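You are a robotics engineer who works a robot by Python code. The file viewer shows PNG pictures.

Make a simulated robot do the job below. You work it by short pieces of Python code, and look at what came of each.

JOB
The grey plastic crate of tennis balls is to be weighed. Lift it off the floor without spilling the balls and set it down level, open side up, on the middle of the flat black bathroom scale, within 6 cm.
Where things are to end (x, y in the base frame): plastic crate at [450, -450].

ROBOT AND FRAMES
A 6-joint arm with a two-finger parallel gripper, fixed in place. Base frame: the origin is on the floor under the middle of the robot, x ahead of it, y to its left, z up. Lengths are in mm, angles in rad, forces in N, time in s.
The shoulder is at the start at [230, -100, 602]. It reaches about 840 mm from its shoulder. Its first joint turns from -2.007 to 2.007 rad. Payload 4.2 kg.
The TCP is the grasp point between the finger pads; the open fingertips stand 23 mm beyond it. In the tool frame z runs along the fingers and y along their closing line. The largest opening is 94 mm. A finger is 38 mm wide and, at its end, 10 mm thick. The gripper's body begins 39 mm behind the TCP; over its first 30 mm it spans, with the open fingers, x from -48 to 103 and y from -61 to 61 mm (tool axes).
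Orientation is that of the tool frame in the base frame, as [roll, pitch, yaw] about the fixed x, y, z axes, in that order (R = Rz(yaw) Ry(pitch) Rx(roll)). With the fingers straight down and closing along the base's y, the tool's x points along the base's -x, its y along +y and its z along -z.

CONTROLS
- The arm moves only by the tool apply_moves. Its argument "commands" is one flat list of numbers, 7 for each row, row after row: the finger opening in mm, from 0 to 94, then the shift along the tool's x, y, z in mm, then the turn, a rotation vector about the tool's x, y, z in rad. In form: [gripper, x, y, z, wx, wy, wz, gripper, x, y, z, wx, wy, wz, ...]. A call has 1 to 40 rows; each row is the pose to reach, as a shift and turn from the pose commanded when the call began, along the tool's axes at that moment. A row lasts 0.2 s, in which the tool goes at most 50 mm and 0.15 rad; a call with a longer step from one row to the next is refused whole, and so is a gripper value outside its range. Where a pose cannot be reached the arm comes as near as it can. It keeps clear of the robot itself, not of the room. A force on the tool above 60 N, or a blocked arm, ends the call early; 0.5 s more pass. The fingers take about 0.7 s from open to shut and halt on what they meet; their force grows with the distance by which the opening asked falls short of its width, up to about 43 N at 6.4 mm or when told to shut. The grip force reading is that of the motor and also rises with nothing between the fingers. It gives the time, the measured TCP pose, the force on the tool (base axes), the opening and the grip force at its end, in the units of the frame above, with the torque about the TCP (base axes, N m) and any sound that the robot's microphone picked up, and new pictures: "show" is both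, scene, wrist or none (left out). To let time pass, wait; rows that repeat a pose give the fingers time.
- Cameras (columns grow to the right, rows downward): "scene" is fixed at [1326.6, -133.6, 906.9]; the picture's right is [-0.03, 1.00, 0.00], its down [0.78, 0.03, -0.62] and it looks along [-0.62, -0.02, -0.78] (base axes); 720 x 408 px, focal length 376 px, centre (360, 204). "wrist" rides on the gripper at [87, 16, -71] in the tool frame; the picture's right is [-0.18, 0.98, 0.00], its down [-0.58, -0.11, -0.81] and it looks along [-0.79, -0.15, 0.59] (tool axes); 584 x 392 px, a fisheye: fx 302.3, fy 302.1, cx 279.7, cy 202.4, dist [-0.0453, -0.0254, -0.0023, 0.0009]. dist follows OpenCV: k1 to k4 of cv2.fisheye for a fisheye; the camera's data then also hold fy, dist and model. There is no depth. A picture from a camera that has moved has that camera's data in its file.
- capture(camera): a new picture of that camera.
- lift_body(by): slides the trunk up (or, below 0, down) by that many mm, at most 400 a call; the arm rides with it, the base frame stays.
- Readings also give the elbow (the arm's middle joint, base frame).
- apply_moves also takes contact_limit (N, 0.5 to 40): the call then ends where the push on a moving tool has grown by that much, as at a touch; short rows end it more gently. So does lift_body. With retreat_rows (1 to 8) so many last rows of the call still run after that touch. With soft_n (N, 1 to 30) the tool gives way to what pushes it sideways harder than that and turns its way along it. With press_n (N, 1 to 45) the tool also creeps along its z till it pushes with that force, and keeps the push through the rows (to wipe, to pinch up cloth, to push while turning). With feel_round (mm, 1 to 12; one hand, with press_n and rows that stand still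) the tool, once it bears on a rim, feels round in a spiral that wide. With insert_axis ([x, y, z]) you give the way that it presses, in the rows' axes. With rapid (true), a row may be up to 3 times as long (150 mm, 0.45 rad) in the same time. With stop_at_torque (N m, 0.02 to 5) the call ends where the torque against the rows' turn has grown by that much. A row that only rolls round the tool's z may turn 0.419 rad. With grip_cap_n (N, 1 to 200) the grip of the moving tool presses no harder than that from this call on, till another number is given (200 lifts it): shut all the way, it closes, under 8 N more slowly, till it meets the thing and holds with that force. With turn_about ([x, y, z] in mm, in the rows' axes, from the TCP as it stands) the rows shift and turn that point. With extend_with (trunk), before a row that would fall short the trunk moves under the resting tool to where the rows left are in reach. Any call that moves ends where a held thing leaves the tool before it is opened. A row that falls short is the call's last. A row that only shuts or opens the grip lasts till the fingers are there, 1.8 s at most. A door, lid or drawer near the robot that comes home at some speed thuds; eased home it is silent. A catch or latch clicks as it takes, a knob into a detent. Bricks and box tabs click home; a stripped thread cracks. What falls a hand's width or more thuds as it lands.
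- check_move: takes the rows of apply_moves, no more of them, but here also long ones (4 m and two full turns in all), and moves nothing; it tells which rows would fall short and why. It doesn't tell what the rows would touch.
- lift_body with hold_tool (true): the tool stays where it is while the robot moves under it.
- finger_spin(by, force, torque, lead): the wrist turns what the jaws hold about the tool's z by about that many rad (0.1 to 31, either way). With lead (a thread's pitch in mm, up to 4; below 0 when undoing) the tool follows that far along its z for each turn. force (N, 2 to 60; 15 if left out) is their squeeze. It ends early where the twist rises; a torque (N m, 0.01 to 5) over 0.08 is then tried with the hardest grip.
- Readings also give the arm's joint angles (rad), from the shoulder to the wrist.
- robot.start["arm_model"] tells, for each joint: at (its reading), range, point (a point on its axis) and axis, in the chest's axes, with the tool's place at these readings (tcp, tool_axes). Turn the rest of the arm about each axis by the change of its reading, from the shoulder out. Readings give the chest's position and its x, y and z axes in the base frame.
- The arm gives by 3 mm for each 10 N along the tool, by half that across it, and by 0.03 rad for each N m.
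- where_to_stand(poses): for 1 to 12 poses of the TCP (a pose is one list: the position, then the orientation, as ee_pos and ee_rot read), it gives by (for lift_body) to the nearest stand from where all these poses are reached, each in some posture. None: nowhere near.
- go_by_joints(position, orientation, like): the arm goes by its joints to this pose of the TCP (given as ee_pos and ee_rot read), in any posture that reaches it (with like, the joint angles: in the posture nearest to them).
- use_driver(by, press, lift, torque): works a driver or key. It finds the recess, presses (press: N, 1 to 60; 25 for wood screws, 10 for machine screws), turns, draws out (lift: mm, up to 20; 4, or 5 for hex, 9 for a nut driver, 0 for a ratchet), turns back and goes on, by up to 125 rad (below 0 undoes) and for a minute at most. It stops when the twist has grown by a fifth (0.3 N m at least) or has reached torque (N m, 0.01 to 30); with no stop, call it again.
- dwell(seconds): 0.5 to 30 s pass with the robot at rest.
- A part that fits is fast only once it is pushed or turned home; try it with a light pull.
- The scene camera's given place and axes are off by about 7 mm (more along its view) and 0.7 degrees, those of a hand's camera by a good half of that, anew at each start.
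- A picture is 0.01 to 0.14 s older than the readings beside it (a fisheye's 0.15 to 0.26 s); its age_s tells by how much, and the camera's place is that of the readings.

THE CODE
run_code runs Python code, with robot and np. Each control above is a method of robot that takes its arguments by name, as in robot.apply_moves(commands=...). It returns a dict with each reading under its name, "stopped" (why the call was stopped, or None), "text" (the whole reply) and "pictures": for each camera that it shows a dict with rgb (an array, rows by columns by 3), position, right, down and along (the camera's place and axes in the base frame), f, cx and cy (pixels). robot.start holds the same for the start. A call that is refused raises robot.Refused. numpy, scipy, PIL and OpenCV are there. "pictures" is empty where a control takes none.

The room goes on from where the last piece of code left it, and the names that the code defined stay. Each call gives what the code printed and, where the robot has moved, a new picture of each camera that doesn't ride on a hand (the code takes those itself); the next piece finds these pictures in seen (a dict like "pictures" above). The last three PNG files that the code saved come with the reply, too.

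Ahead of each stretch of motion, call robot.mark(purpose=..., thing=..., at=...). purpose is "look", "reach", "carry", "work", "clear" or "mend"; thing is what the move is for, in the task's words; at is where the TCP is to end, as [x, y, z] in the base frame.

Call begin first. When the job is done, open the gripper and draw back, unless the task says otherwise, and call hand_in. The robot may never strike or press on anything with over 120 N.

Request:
begin()

```text
The code runs in /workdir/runs/start0.
time: 0.0
ee_pos: [582.5, -154.4, 276.5]
ee_rot: [-3.14, -0.001, 3.14]
ft_force: [-0.1, -0.4, -0.3]
moment: [-0.04, 0.01, -0.04]
grip_width: 93.8
gripper_force: 0.0
joint angles: [0.154, 0.995, 0.0, 2.122, 0.0, 0.024, -0.154]
elbow: [541.4, -148.7, 761.6]
trunk travel left (down, up): [-197.0, 793.0]
chest position: [230.2, -0.7, 601.3]
chest axes: [[1.0, -0.0002, -0.0001], [0.0002, 1.0, 0.0001], [0.0001, -0.0001, 1.0]]
at 0 s; pictures: scene
```

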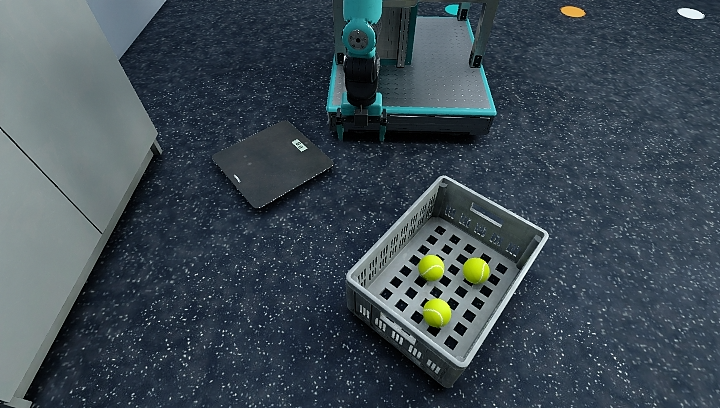

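```python
from PIL import Image
import cv2
print({k:v for k,v in robot.start.items() if k not in('pictures','text')})
s=robot.capture(camera='scene'); P=s['pictures']['scene']
print({k:v for k,v in P.items() if k!='rgb'})
w=robot.capture(camera='wrist'); W=w['pictures']['wrist']
print({k:v for k,v in W.items() if k!='rgb'})
im=Image.fromarray(P['rgb'])
im.crop((330,160,570,400)).resize((1200,1200),Image.LANCZOS).save('crate.png')
im.crop((190,90,410,230)).resize((1320,840),Image.LANCZOS).save('scale.png')
Image.fromarray(W['rgb']).resize((1168,784),Image.LANCZOS).save('wrist.png')
```

```text
{'stopped': None, 'time': 0.0, 'ee_pos': [582.5, -154.4, 276.5], 'ee_rot': [-3.14, -0.001, 3.14], 'ft_force': [-0.1, -0.4, -0.3], 'moment': [-0.04, 0.01, -0.04], 'grip_width': 93.8, 'gripper_force': 0.0, 'joint angles': [0.154, 0.995, 0.0, 2.122, 0.0, 0.024, -0.154], 'elbow': [541.4, -148.7, 761.6], 'trunk travel left (down, up)': [-197.0, 793.0], 'chest position': [230.2, -0.7, 601.3], 'chest axes': [[1.0, -0.0002, -0.0001], [0.0002, 1.0, 0.0001], [0.0001, -0.0001, 1.0]], 'arm_model': {'at': [0.15307, 0.99519, 0.0, 2.12249, 0.0, 0.02391, -0.15272], 'range': [[-1.95477, 1.95477], [-0.31416, 2.70526], [0.0, 0.0], [0.03491, 2.56563], [-1.46608, 1.46608], [-2.00713, 2.00713], [-3.00197, 3.00197]], 'point': [[0.0, -100.0, -99.9], [0.0, -100.0, 0.1], [87.0, -113.4, 57.2], [309.6, -147.7, 159.9], [351.2, -154.1, -73.3], [353.0, -154.4, -149.4], [353.0, -154.4, -219.4]], 'axis': [[0.0001, -0.0001, -1.0], [0.1524, 0.9883, -0.0001], [0.0, 0.0, 0.0], [0.1524, 0.9883, -0.0001], [-0.988, 0.1524, -0.024], [0.1524, 0.9883, 0.0], [0.0001, 0.0, -1.0]], 'slides': [False, False, False, False, False, False, False], 'tcp': [353.1, -154.4, -326.4], 'tool_axes': [[-1.0, 0.0003, -0.0001], [0.0003, 1.0, 0.0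], [0.0001, 0.0, -1.0]]}}
{'position': array([1326.6, -133.6,  906.9]), 'right': array([-0.0327,  0.9995,  0.    ]), 'down': array([ 0.7812,  0.0256, -0.6238]), 'along': array([-0.6235, -0.0204, -0.7816]), 'f': 376.3, 'cx': 360.0, 'cy': 204.0, 'age_s': 0.039}
{'position': array([ 494.7, -137.7,  347.7]), 'right': array([ 1.840e-01,  9.829e-01, -3.000e-04]), 'down': array([ 0.5816, -0.1086,  0.8062]), 'along': array([ 0.7924, -0.1485, -0.5916]), 'f': 302.3, 'cx': 279.7, 'cy': 202.4, 'fy': 302.1, 'dist': array([-0.0453, -0.0254, -0.0023,  0.0009]), 'model': 'fisheye', 'age_s': 0.244}
at 0 s; pictures: crate.png, scale.png, wrist.png
```

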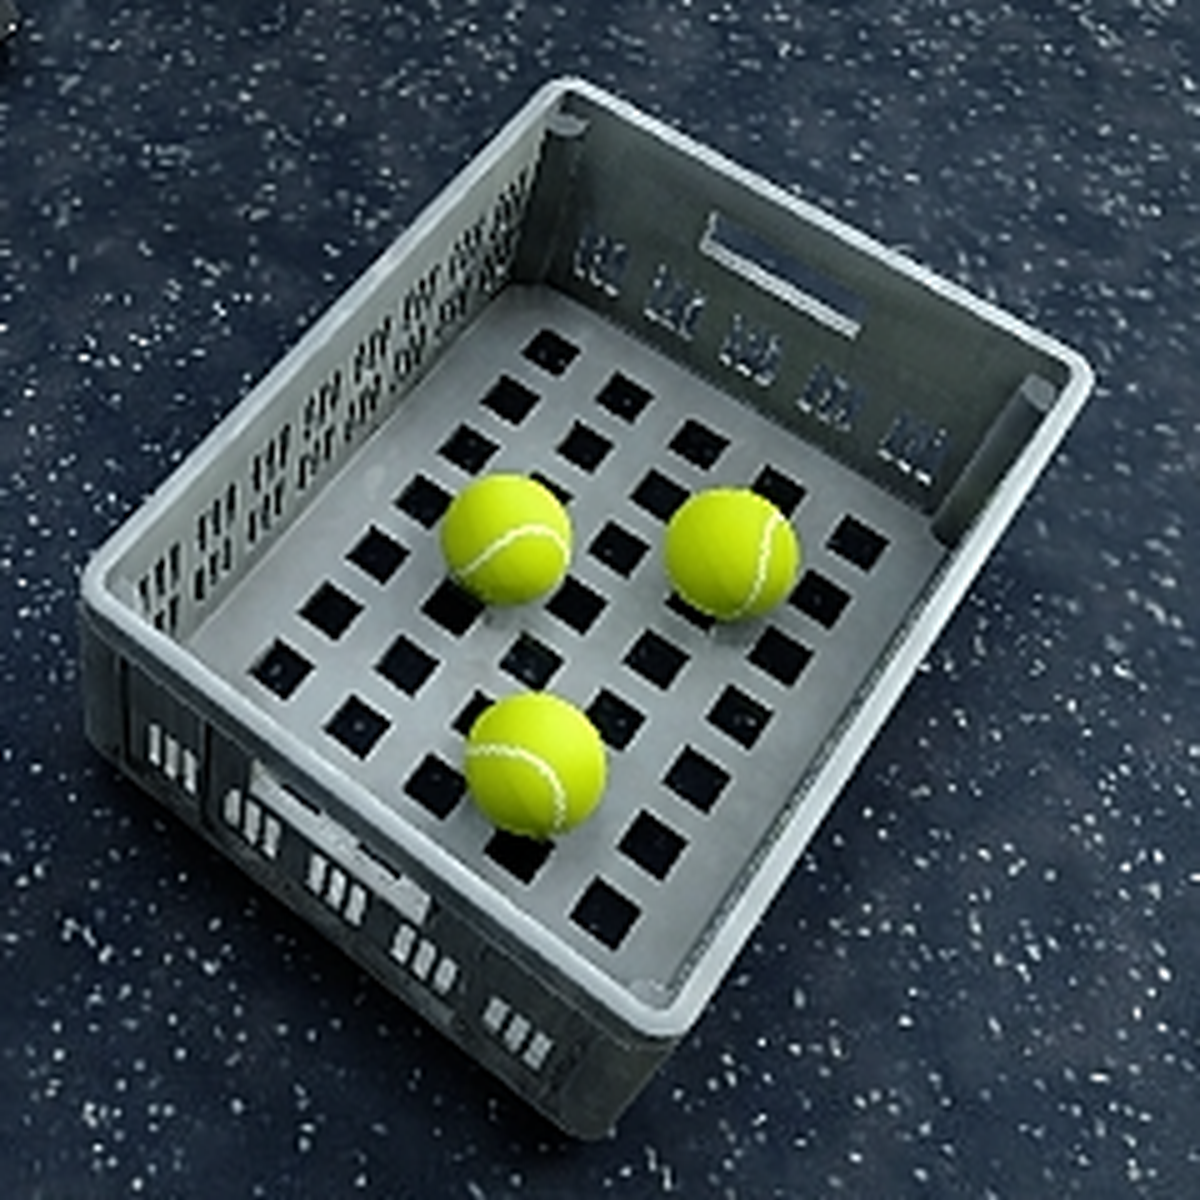

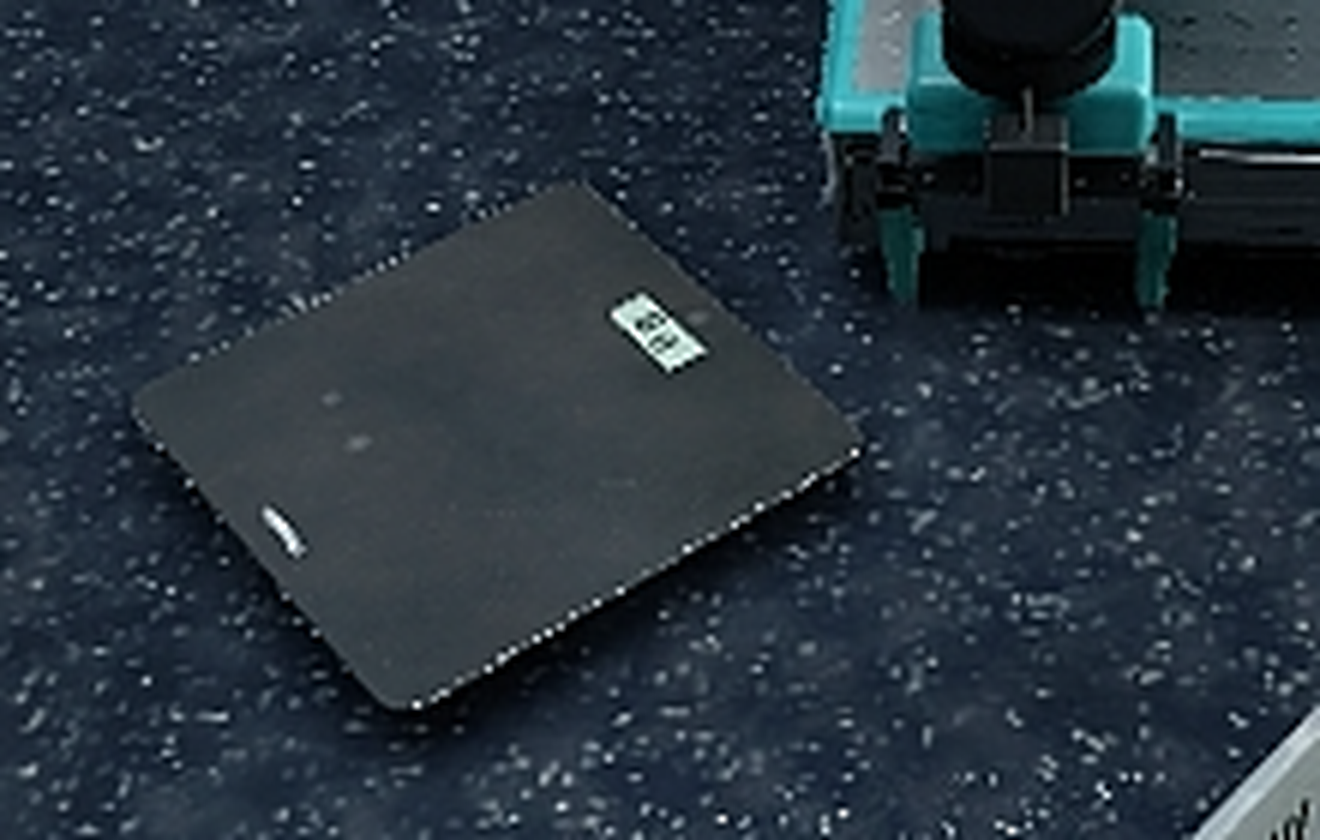

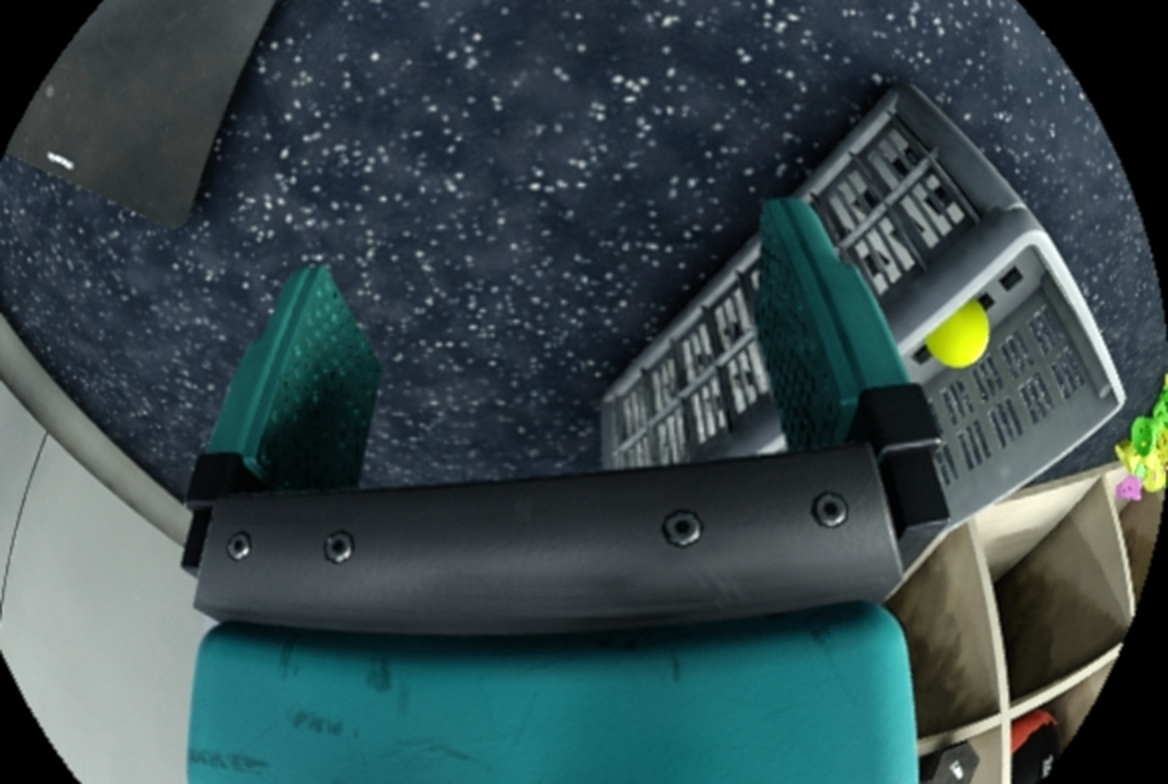

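```python
from scipy.spatial.transform import Rotation as Rot
from scipy.optimize import least_squares
np.set_printoptions(precision=3,suppress=True)
def ray(C,u,v):
    if C.get('model')=='fisheye':
        K=np.array([[C['f'],0,C['cx']],[0,C['fy'],C['cy']],[0,0,1.]])
        x=(u-C['cx'])/C['f'];y=(v-C['cy'])/C['fy'];td=np.hypot(x,y);t=td;k=C['dist']
        for _ in range(30):
            t=t-(t*(1+k[0]*t**2+k[1]*t**4+k[2]*t**6+k[3]*t**8)-td)/(1+3*k[0]*t**2+5*k[1]*t**4+7*k[2]*t**6+9*k[3]*t**8)
        d=np.sin(t)*(x*C['right']+y*C['down'])/td+np.cos(t)*C['along']
    else:
        d=(u-C['cx'])/C['f']*C['right']+(v-C['cy'])/C['f']*C['down']+C['along']
    return d/np.linalg.norm(d)
def hit(C,u,v,z):
    d=ray(C,u,v);return C['position']+d*(z-C['position'][2])/d[2]
def proj(C,p):
    q=np.array(p,float)-C['position'];x,y,z=q@C['right'],q@C['down'],q@C['along']
    if C.get('model')=='fisheye':
        r=np.hypot(x,y);t=np.arctan2(r,z);k=C['dist'];td=t*(1+k[0]*t**2+k[1]*t**4+k[2]*t**6+k[3]*t**8)
        return np.array([C['cx']+C['f']*td*x/r,C['cy']+C['fy']*td*y/r])
    return np.array([C['cx']+C['f']*x/z,C['cy']+C['f']*y/z])
def tri(*obs):
    A=np.zeros((3,3));b=np.zeros(3)
    for C,u,v in obs:
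        d=ray(C,u,v);M=np.eye(3)-np.outer(d,d);A+=M;b+=M@C['position']
    p=np.linalg.solve(A,b)
    return p,[np.linalg.norm(np.cross(p-C['position'],ray(C,u,v))) for C,u,v in obs]
cr=lambda x,y:(330+x/5,160+y/5)
pts=[cr(562,66),cr(1104,369),cr(668,1052),cr(70,586)]
for z in (120,140,150,160,170,180):
    q=[hit(P,*p,z) for p in pts]
    print(z,np.round(q)[:,:2].tolist(),[round(np.linalg.norm(q[i]-q[(i+1)%4])) for i in range(4)])
print('bottom C',hit(P,*cr(585,1140),0))
print('A',tri((P,*cr(565,80)),(W,1035/2,228/2)))
print('B',tri((P,*cr(1090,372)),(W,1122/2,405/2)))
print('A bottom',hit(W,905/2,85/2,0),'D bottom',hit(W,603/2,400/2,0))
sc=lambda x,y:(190+x/6,90+y/6)
for z in (20,30):
    q=[hit(P,*sc(*p),z) for p in [(578,172),(872,447),(400,718),(122,402)]]
    print(z,np.round(q)[:,:2].tolist(),np.mean(q,0),[round(np.linalg.norm(q[i]-q[(i+1)%4])) for i in range(4)])
print('logo',tri((P,*sc(284,531)),(W,60/2,160/2)))
print('corner',tri((P,*sc(402,711)),(W,180/2,226/2)))
for b in [(507,540),(732,553),(535,765)]: print(hit(P,*cr(*b),37))
print('base',hit(P,327,110,150),hit(P,496,114,150),hit(P,331,132,0),hit(P,488,136,0))
print('cabinet',hit(P,161,154,0),hit(P,25,400,0))
print('tcp',proj(P,[582.5,-154.4-52,253.5]),proj(P,[582.5,-154.4+52,253.5]),sc(905,303),sc(1152,308))
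Image.fromarray(P['rgb']).resize((1440,816),Image.LANCZOS).save('scene.png')
Image.fromarray(W['rgb']).crop((290,20,584,280)).resize((1176,1040),Image.LANCZOS).save('wrist.png')
```

```text
120 [[578.0, 78.0], [779.0, 329.0], [1113.0, 64.0], [917.0, -184.0]] [321, 426, 317, 428]
140 [[597.0, 73.0], [793.0, 317.0], [1118.0, 59.0], [927.0, -183.0]] [313, 415, 309, 417]
150 [[607.0, 70.0], [800.0, 311.0], [1121.0, 57.0], [932.0, -182.0]] [309, 410, 304, 412]
160 [[616.0, 67.0], [807.0, 305.0], [1124.0, 54.0], [938.0, -182.0]] [305, 404, 300, 406]
170 [[626.0, 64.0], [814.0, 300.0], [1127.0, 52.0], [943.0, -181.0]] [301, 399, 296, 401]
180 [[635.0, 62.0], [821.0, 294.0], [1129.0, 49.0], [948.0, -180.0]] [297, 393, 292, 395]
bottom C [1118.72    52.685    0.   ]
A (array([638.776,  61.975, 169.579]), [np.float64(3.48229637369879), np.float64(3.482296373698869)])
B (array([820.51 , 287.416, 171.287]), [np.float64(4.298250211156713), np.float64(4.298250211156966)])
A bottom [648.469  67.649   0.   ] D bottom [ 960.44  -182.243    0.   ]
20 [[226.0, -441.0], [456.0, -243.0], [651.0, -464.0], [434.0, -664.0]] [ 441.658 -453.125   20.   ] [303, 294, 295, 305]
30 [[239.0, -438.0], [465.0, -242.0], [658.0, -460.0], [444.0, -658.0]] [ 451.636 -449.522   30.   ] [299, 291, 292, 302]
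logo (array([ 536.668, -545.337,   26.073]), [np.float64(3.1027427378597334), np.float64(3.102742737859701)])
corner (array([ 651.448, -460.061,   24.536]), [np.float64(2.0380848258891677), np.float64(2.0380848258891606)])
[839.719  36.521  37.   ]
[843.522 152.436  37.   ]
[961.473  39.547  37.   ]
base [ 339.884 -272.028  150.   ] [342.592 267.001 150.   ] [ 271.516 -273.729    0.   ] [274.737 293.438   0.   ]
cabinet [ 405.042 -850.553    0.   ] [1172.931 -868.675   -0.   ]
tcp [341.33 136.32] [381.448 137.201] (340.83333333333337, 140.5) (382.0, 141.33333333333334)
at 0 s; pictures: scene.png, wrist.png
```

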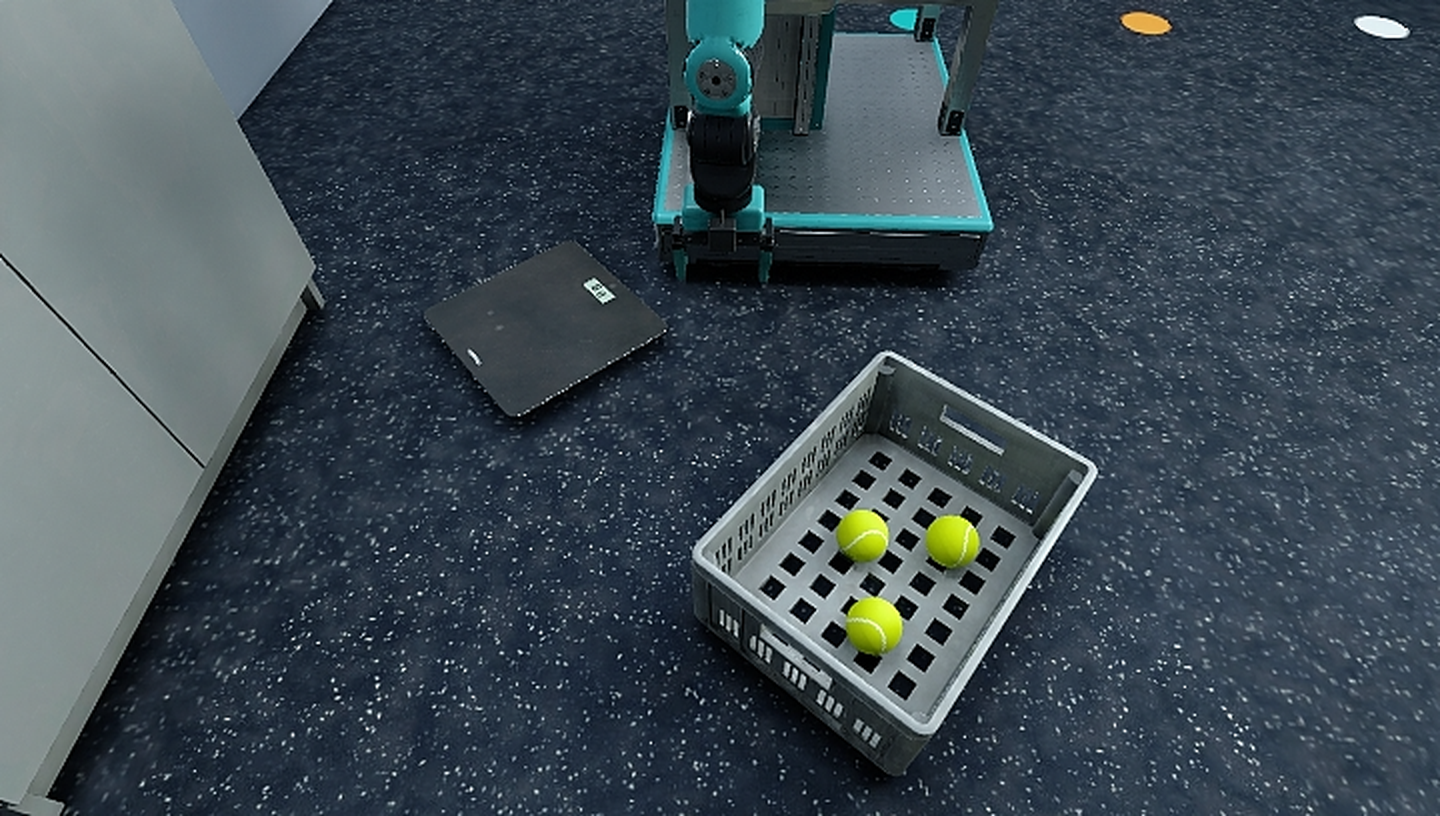

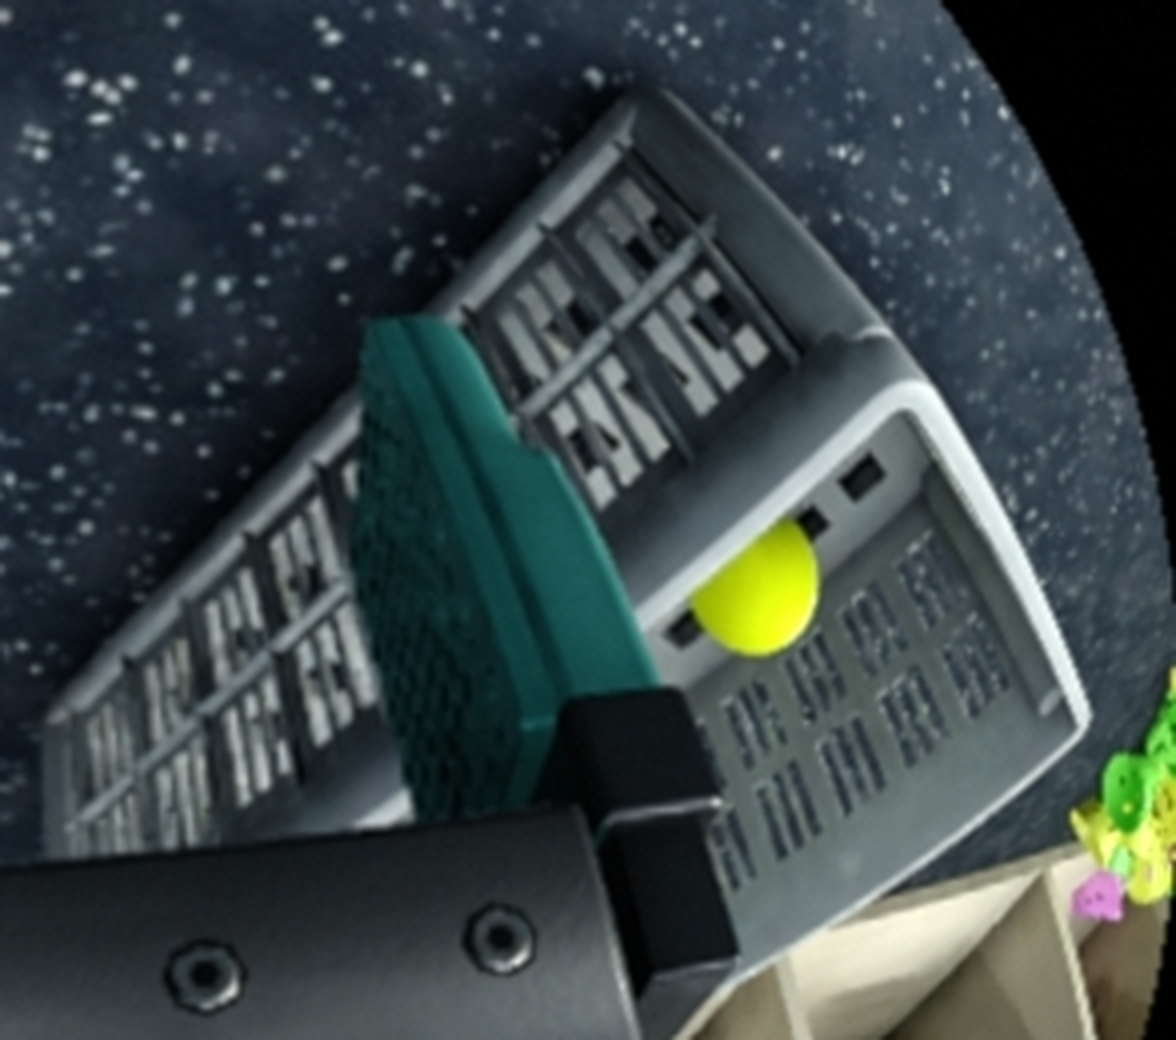

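```python
cmd_p=np.array(robot.start['ee_pos'],float); cmd_R=Rot.from_euler('xyz',robot.start['ee_rot'])
R0=Rot.from_matrix(np.diag([-1.,1,-1]))
def Rdown(deg,lean=0):
    # deg: heading of the wall (tool -x); lean>0 raises the tool's +y side
    return Rot.from_euler('z',deg,degrees=True)*Rot.from_euler('x',lean,degrees=True)*R0
def rows(path):
    out=[]
    for g,p,R in path:
        out+= [float(g)]+list(cmd_R.inv().apply(np.array(p)-cmd_p))+list((cmd_R.inv()*R).as_rotvec())
    return [float(x) for x in out]
def run(path,**kw):
    global cmd_p,cmd_R
    r=robot.apply_moves(commands=rows(path),**kw)
    if r['stopped'] is None:
        cmd_p=np.array(path[-1][1],float);cmd_R=path[-1][2]
    print(r['text']);return r
pose=lambda p,R:[float(x) for x in list(p)+list(R.as_euler('xyz'))]
plan=[(50,[795,-55,225],Rdown(-37.7)),(50,[795,-55,138],Rdown(-37.7)),(0,[790,-60,250],Rdown(-37.7,10)),(0,[600,-230,260],Rdown(-88,10)),(0,[355,-341,250],Rdown(-139,12)),(0,[355,-341,165],Rdown(-139,12)),(0,[355,-341,165],Rdown(-139,0)),(50,[355,-341,320],Rdown(-139,0))]
print(robot.check_move(commands=rows(plan))['text'])
print(robot.where_to_stand(poses=[pose(p,R) for g,p,R in plan])['text'])
Image.fromarray(P['rgb']).crop((300,0,520,160)).resize((1320,960),Image.LANCZOS).save('base.png')
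```

```text
every row is in reach
by: None
at 0 s; pictures: scene, base.png
```

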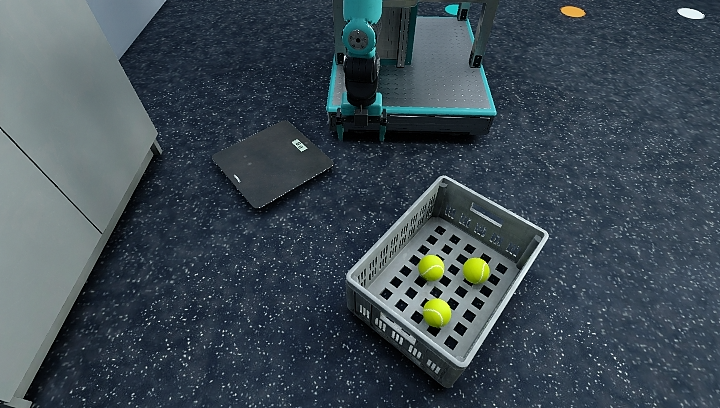

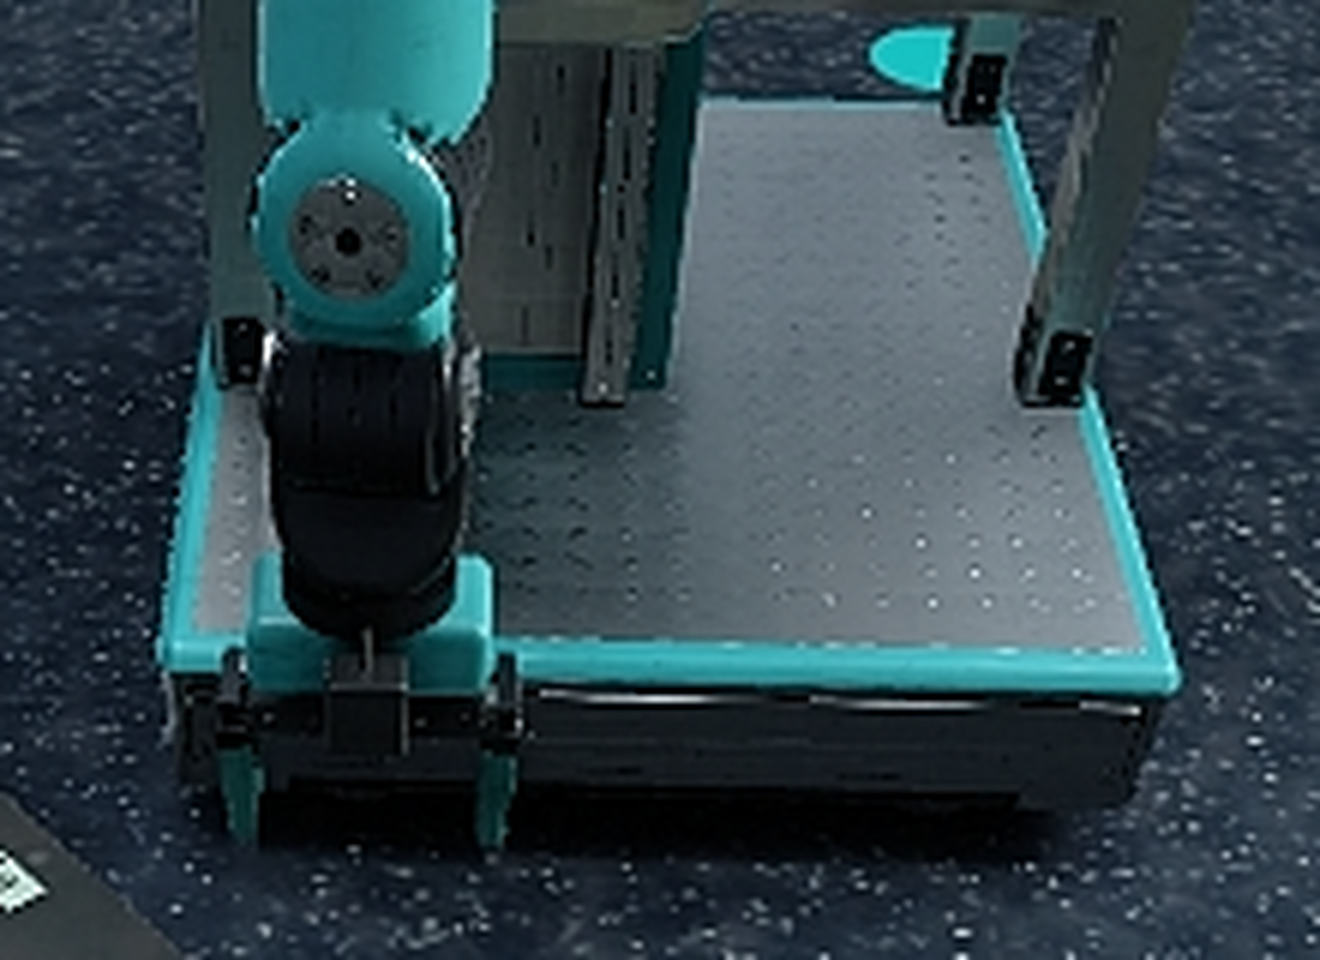

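```python
for z in (120,140,160,180,200):
    print(z,hit(P,300+1003/6,100/6,z),hit(P,300+1178/6,665/6,z),hit(P,300+163/6,645/6,z))
for g,p,R in plan+[(0,[545,-559,165],Rdown(41,0)),(0,[545,-559,165],Rdown(41,12)),(0,[545,-559,260],Rdown(41,12))]:
    print(p,robot.where_to_stand(poses=[pose(p,R)])['text'])
plan2=plan[:3]+[(0,[700,-380,260],Rdown(0,10)),(0,[545,-559,260],Rdown(41,12)),(0,[545,-559,165],Rdown(41,12))]
print(robot.check_move(commands=rows(plan2))['text'])
```

```text
120 [-380.189  286.539  120.   ] [286.743 287.206 120.   ] [ 287.348 -278.129  120.   ]
140 [-336.809  275.861  140.   ] [313.172 276.51  140.   ] [ 313.762 -274.456  140.   ]
160 [-293.429  265.183  160.   ] [339.601 265.815 160.   ] [ 340.176 -270.783  160.   ]
180 [-250.048  254.504  180.   ] [366.03 255.12 180.  ] [ 366.59  -267.109  180.   ]
200 [-206.668  243.826  200.   ] [392.46  244.425 200.   ] [ 393.004 -263.436  200.   ]
[795, -55, 225] by: -100.0
[795, -55, 138] by: -100.0
[790, -60, 250] by: -100.0
[600, -230, 260] by: 0.0
[355, -341, 250] by: 0.0
[355, -341, 165] by: 0.0
[355, -341, 165] by: 0.0
[355, -341, 320] by: 0.0
[545, -559, 165] by: -100.0
[545, -559, 165] by: -100.0
[545, -559, 260] by: -100.0
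every row is in reach
at 0 s; pictures: scene
```

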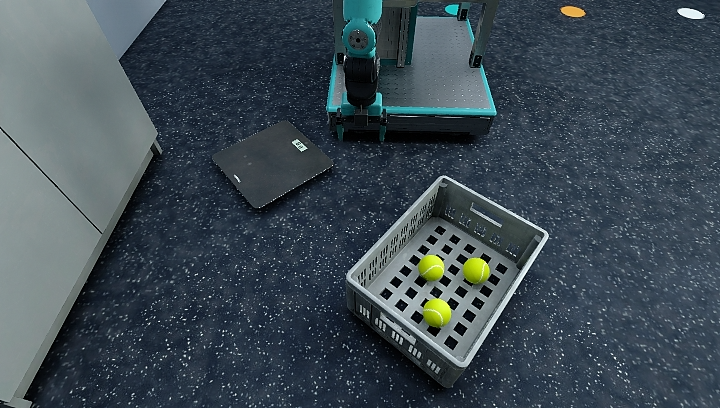

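```python
ss=lambda t:t*t*(3-2*t)
robot.mark(purpose='reach',thing='plastic crate',at=[795,-55,138])
p0=cmd_p.copy();p1=np.array([795,-55,225.]);N=9
path=[]
for i in range(1,N+1):
    s=ss(i/N);p=p0+(p1-p0)*s;p[2]=p0[2]+(p1[2]-p0[2])*s**2
    path.append((94+(60-94)*s,p,Rdown(-37.7*s)))
r=run(path)
W1=robot.capture(camera='wrist')['pictures']['wrist'];P1=robot.capture(camera='scene')['pictures']['scene']
Image.fromarray(W1['rgb']).resize((1752,1176),Image.LANCZOS).save('wrist.png')
Image.fromarray(P1['rgb']).crop((330,160,570,400)).resize((1200,1200),Image.LANCZOS).save('crate.png')
```

```text
time: 2.2
ee_pos: [796.7, -55.2, 224.0]
ee_rot: [3.14, -0.001, 2.485]
ft_force: [0.4, -0.1, 0.6]
moment: [0.0, 0.03, -0.03]
grip_width: 61.1
gripper_force: 0.0
joint angles: [-0.08, 1.396, 0.0, 1.1, -0.002, 0.646, 0.738]
elbow: [576.8, -71.5, 628.9]
joints allow a turn about the tool's z of: [2.269, -3.665]
trunk travel left (down, up): [-197.0, 793.0]
chest position: [230.2, -0.6, 601.4]
chest axes: [[1.0, 0.0, -0.0001], [0.0, 1.0, 0.0], [0.0001, 0.0, 1.0]]
at 2 s; pictures: scene, wrist.png, crate.png
```

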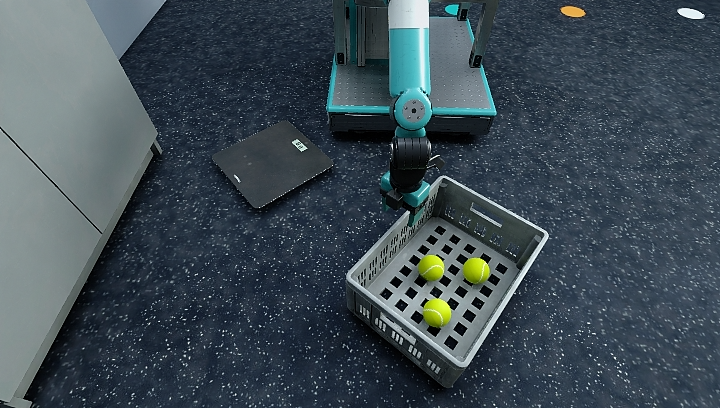

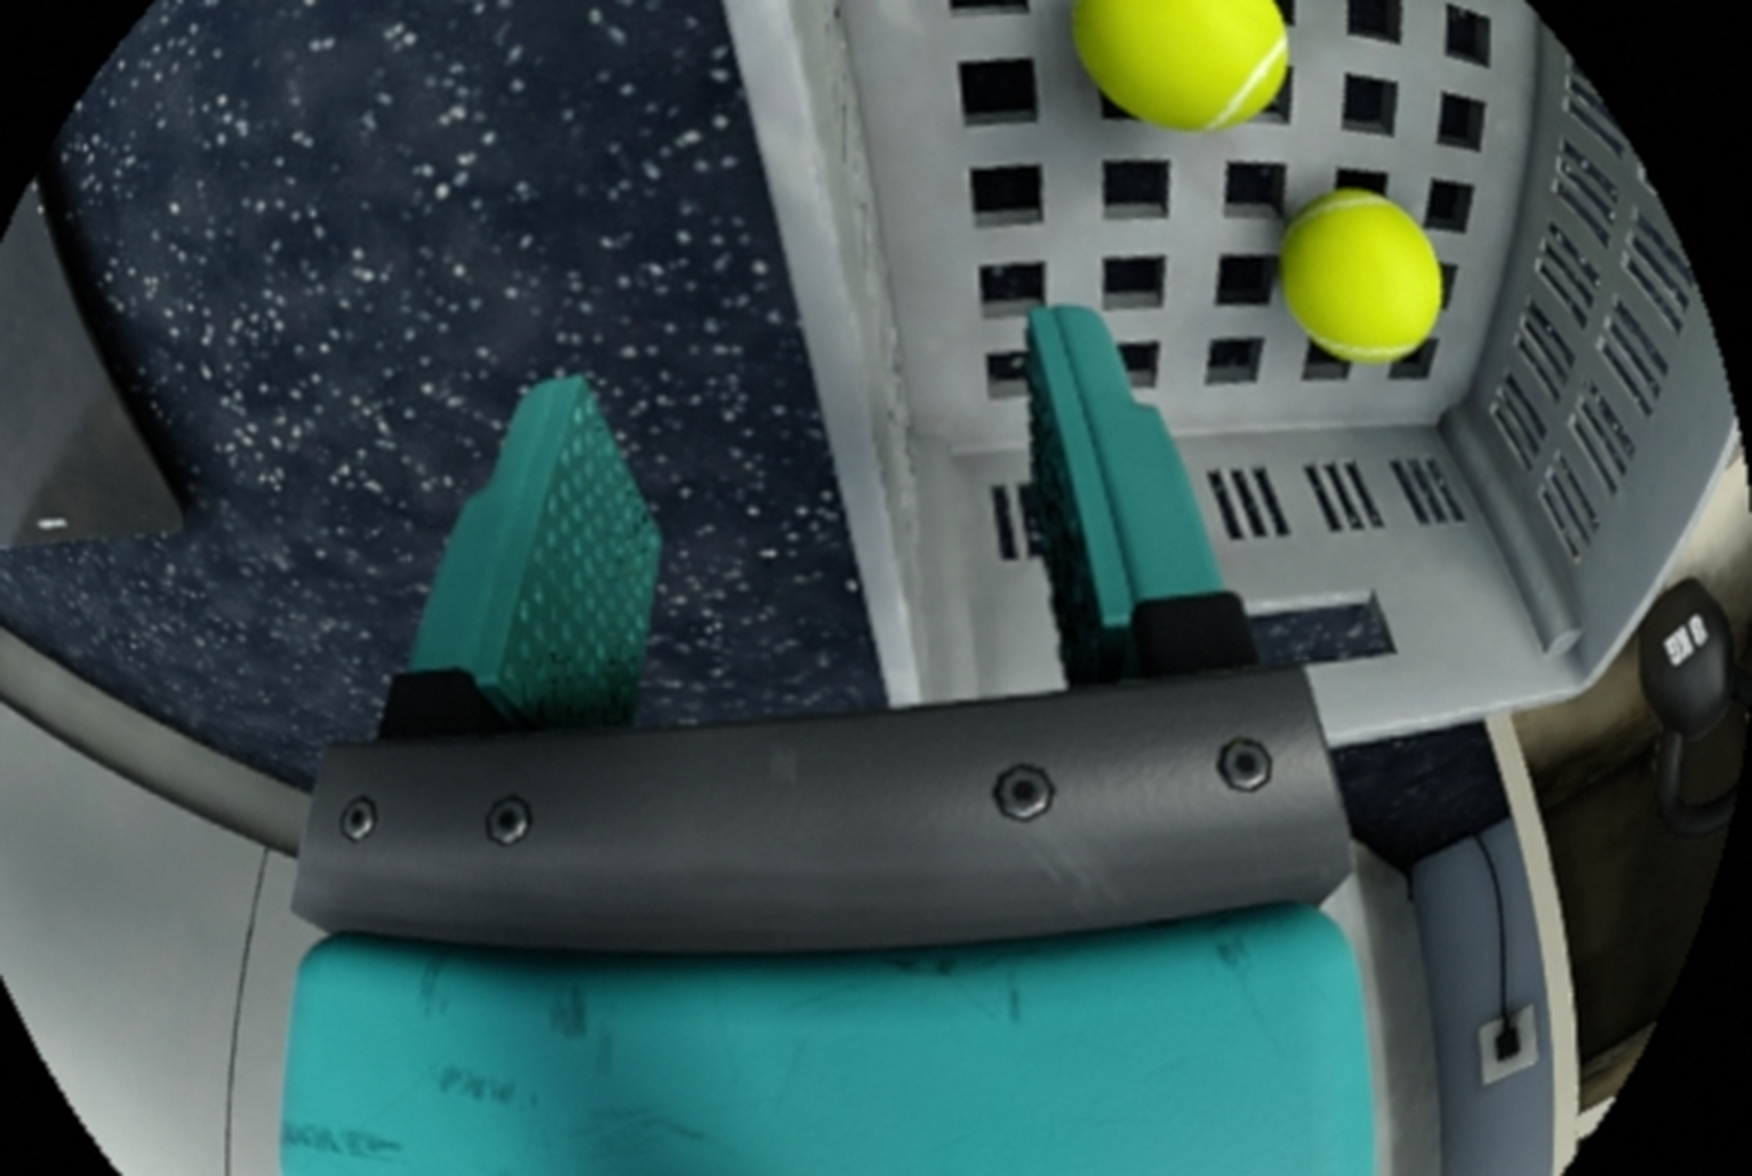

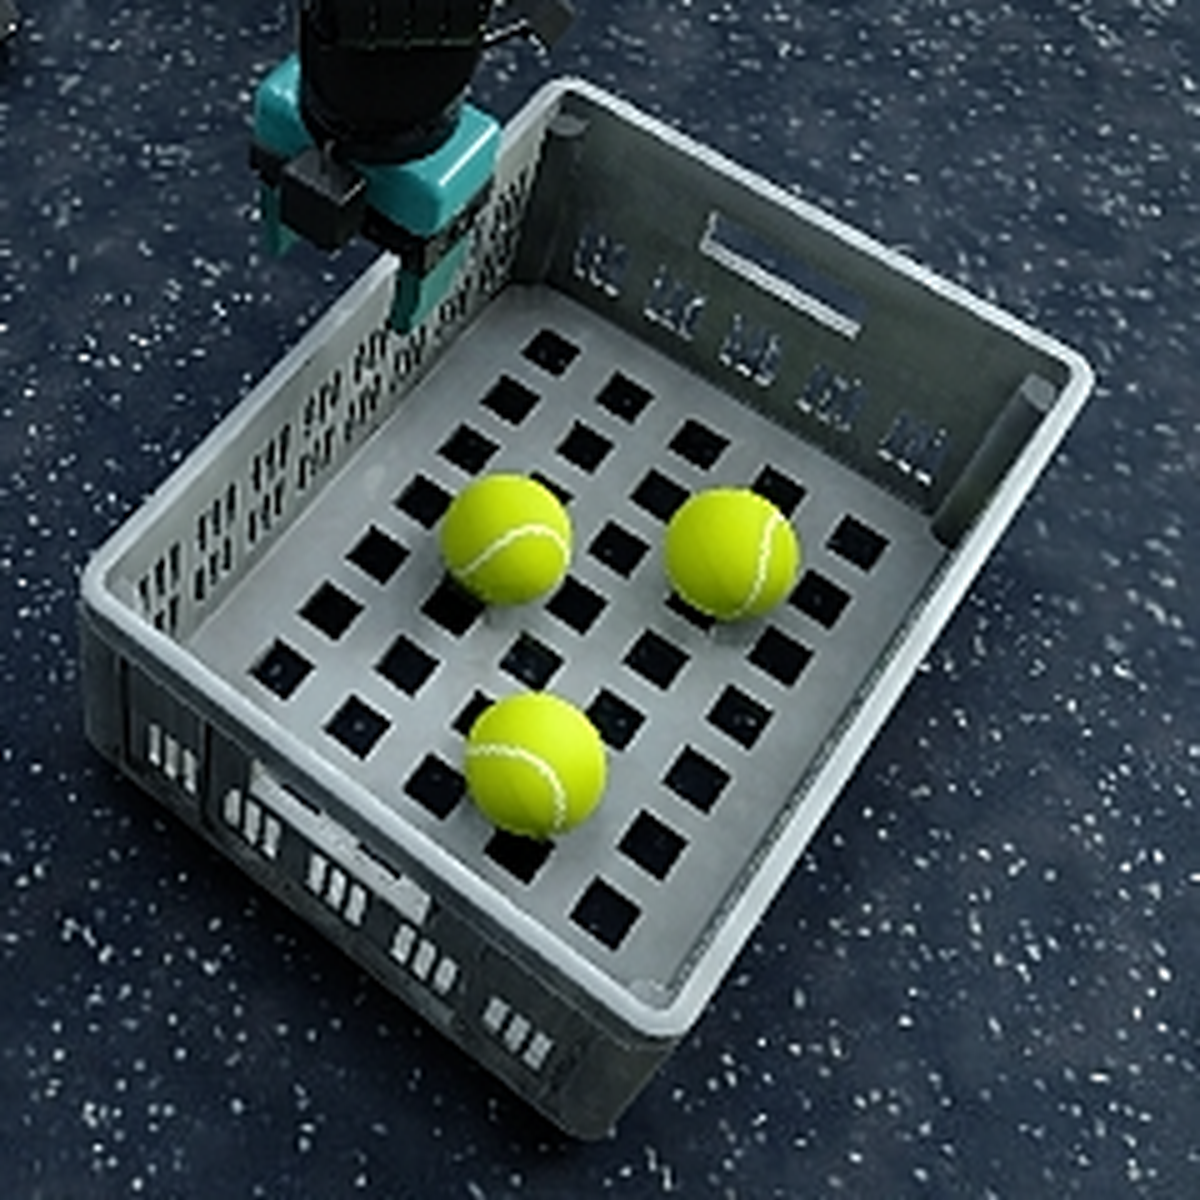

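```python
w3=lambda x,y:((x+.5)/3-.5,(y+.5)/3-.5)
tcp=np.array(r['ee_pos']);a=np.radians(-37.7);u=np.array([np.cos(a),np.sin(a),0]);n=np.array([-np.sin(a),np.cos(a),0])
loc=lambda p:np.round([(p-tcp)@u,(p-tcp)@n,p[2]],1)
for q in [(722,3),(790,270),(842,500),(889,703)]: print('outer',loc(hit(W1,*w3(*q),170)))
for q in [(793,3),(850,270),(888,500),(918,700)]: print('inner',loc(hit(W1,*w3(*q),170)))
for q in [(998,91),(1007,193),(1012,288),(1136,187),(1255,188),(1448,205),(1370,103),(1461,121),(1233,360)]: print('hole',loc(hit(W1,*w3(*q),6)))
print('fingertips',loc(hit(W1,*w3(583,377),201)),loc(hit(W1,*w3(1030,310),201)))
print('corner C',tri((W1,*w3(1583,692)),(P,*cr(665,1030))))
for q in [(1335,745),(1583,692),(1735,432)]: print('far rim',loc(hit(W1,*w3(*q),170)))
print('hole tri',tri((W1,*w3(1007,193)),(P,*cr(378,555))),tri((W1,*w3(1012,288)),(P,*cr(331,611))))
```

```text
outer [-61.6  -5.2 170. ]
outer [-13.2  -6.  170. ]
outer [ 43.   -7.8 170. ]
outer [125.6  -9.8 170. ]
inner [-59.2   4.3 170. ]
inner [-11.3   3.6 170. ]
inner [ 44.6   1.5 170. ]
inner [125.6  -1.7 170. ]
hole [23.8 48.8  6. ]
hole [65.5 48.   6. ]
hole [108.2  46.6   6. ]
hole [66.7 96.   6. ]
hole [ 68.  144.3   6. ]
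hole [ 70.6 240.1   6. ]
hole [ 26.5 193.2   6. ]
hole [ 28.1 241.    6. ]
hole [154. 142.   6.]
fingertips [-21.5 -32.2 201. ] [-21.1  28.5 201. ]
corner C (array([1119.176,   47.871,  170.455]), [np.float64(3.691989338865885), np.float64(3.691989338865886)])
far rim [192.7 142.7 170. ]
far rim [193.3 275.  170. ]
far rim [ 39.6 275.9 170. ]
hole tri (array([856.908, -39.334,  52.955]), [np.float64(6.894502586225885), np.float64(6.894502586225977)]) (array([886.804, -63.52 ,  49.129]), [np.float64(6.768226467870443), np.float64(6.7682264678704485)])
at 2 s; pictures: none, as the robot has not moved
```

```python
W1=robot.capture(camera='wrist')['pictures']['wrist']
print({k:v for k,v in W1.items() if k!='rgb'})
for q in [(550,352),(510,400),(468,448),(424,500),(378,555),(331,611),(282,671),(858,543),(780,654),(739,715),(697,779),(652,845),(605,913)]: print('hole',loc(hit(P,*cr(*q),10)))
for q in pts: print('rim',loc(hit(P,*q,170)))
def overlay(C,c,R,scale,name,crop=None,dims=(400,300,170)):
    im=np.array(Image.fromarray(C['rgb']).resize((C['rgb'].shape[1]*scale,C['rgb'].shape[0]*scale),Image.LANCZOS))
    L,Wd,H=dims
    cs=[np.array([sx*L/2,sy*Wd/2,0]) for sx,sy in[(-1,-1),(-1,1),(1,1),(1,-1)]];h=np.array([0,0,H])
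    for i in range(4):
        for a_,b_,col in[(cs[i],cs[(i+1)%4],(0,255,255)),(cs[i]+h,cs[(i+1)%4]+h,(255,0,0)),(cs[i],cs[i]+h,(255,0,255))]:
            pp=np.array([(proj(C,c+R.apply(a_+(b_-a_)*t))+.5)*scale-.5 for t in np.linspace(0,1,40)])
            cv2.polylines(im,[pp.round().astype(np.int32)],False,col,1,cv2.LINE_AA)
    im=Image.fromarray(im)
    if crop: im=im.crop([x*scale for x in crop])
    im.save(name)
overlay(W1,np.array([884,57,0.]),Rot.from_euler('z',-38,degrees=True),3,'wrist.png')
overlay(P1,np.array([884,57,0.]),Rot.from_euler('z',-38,degrees=True),5,'crate.png',(330,160,570,400))
```

```text
{'position': array([735.6,  12.8, 296.4]), 'right': array([0.746, 0.666, 0.001]), 'down': array([ 0.393, -0.442,  0.806]), 'along': array([ 0.537, -0.601, -0.591]), 'f': 302.3, 'cx': 279.7, 'cy': 202.4, 'fy': 302.1, 'dist': array([-0.045, -0.025, -0.002,  0.001]), 'model': 'fisheye', 'age_s': 0.238}
hole [-156.6   46.2   10. ]
hole [-113.9   46.3   10. ]
hole [-72.2  45.6  10. ]
hole [-29.2  45.5  10. ]
hole [14.3 45.6 10. ]
hole [56.8 45.7 10. ]
hole [100.1  46.3  10. ]
hole [-155.7  239.9   10. ]
hole [-70.8 238.3  10. ]
hole [-27.7 238.2  10. ]
hole [ 15.4 238.5  10. ]
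hole [ 58.4 238.1  10. ]
hole [100.9 237.5  10. ]
rim [-208.3   -9.7  170. ]
rim [-203.3  291.1  170. ]
rim [195.5 286.4 170. ]
rim [192.5 -10.  170. ]
at 2 s; pictures: wrist.png, crate.png
```

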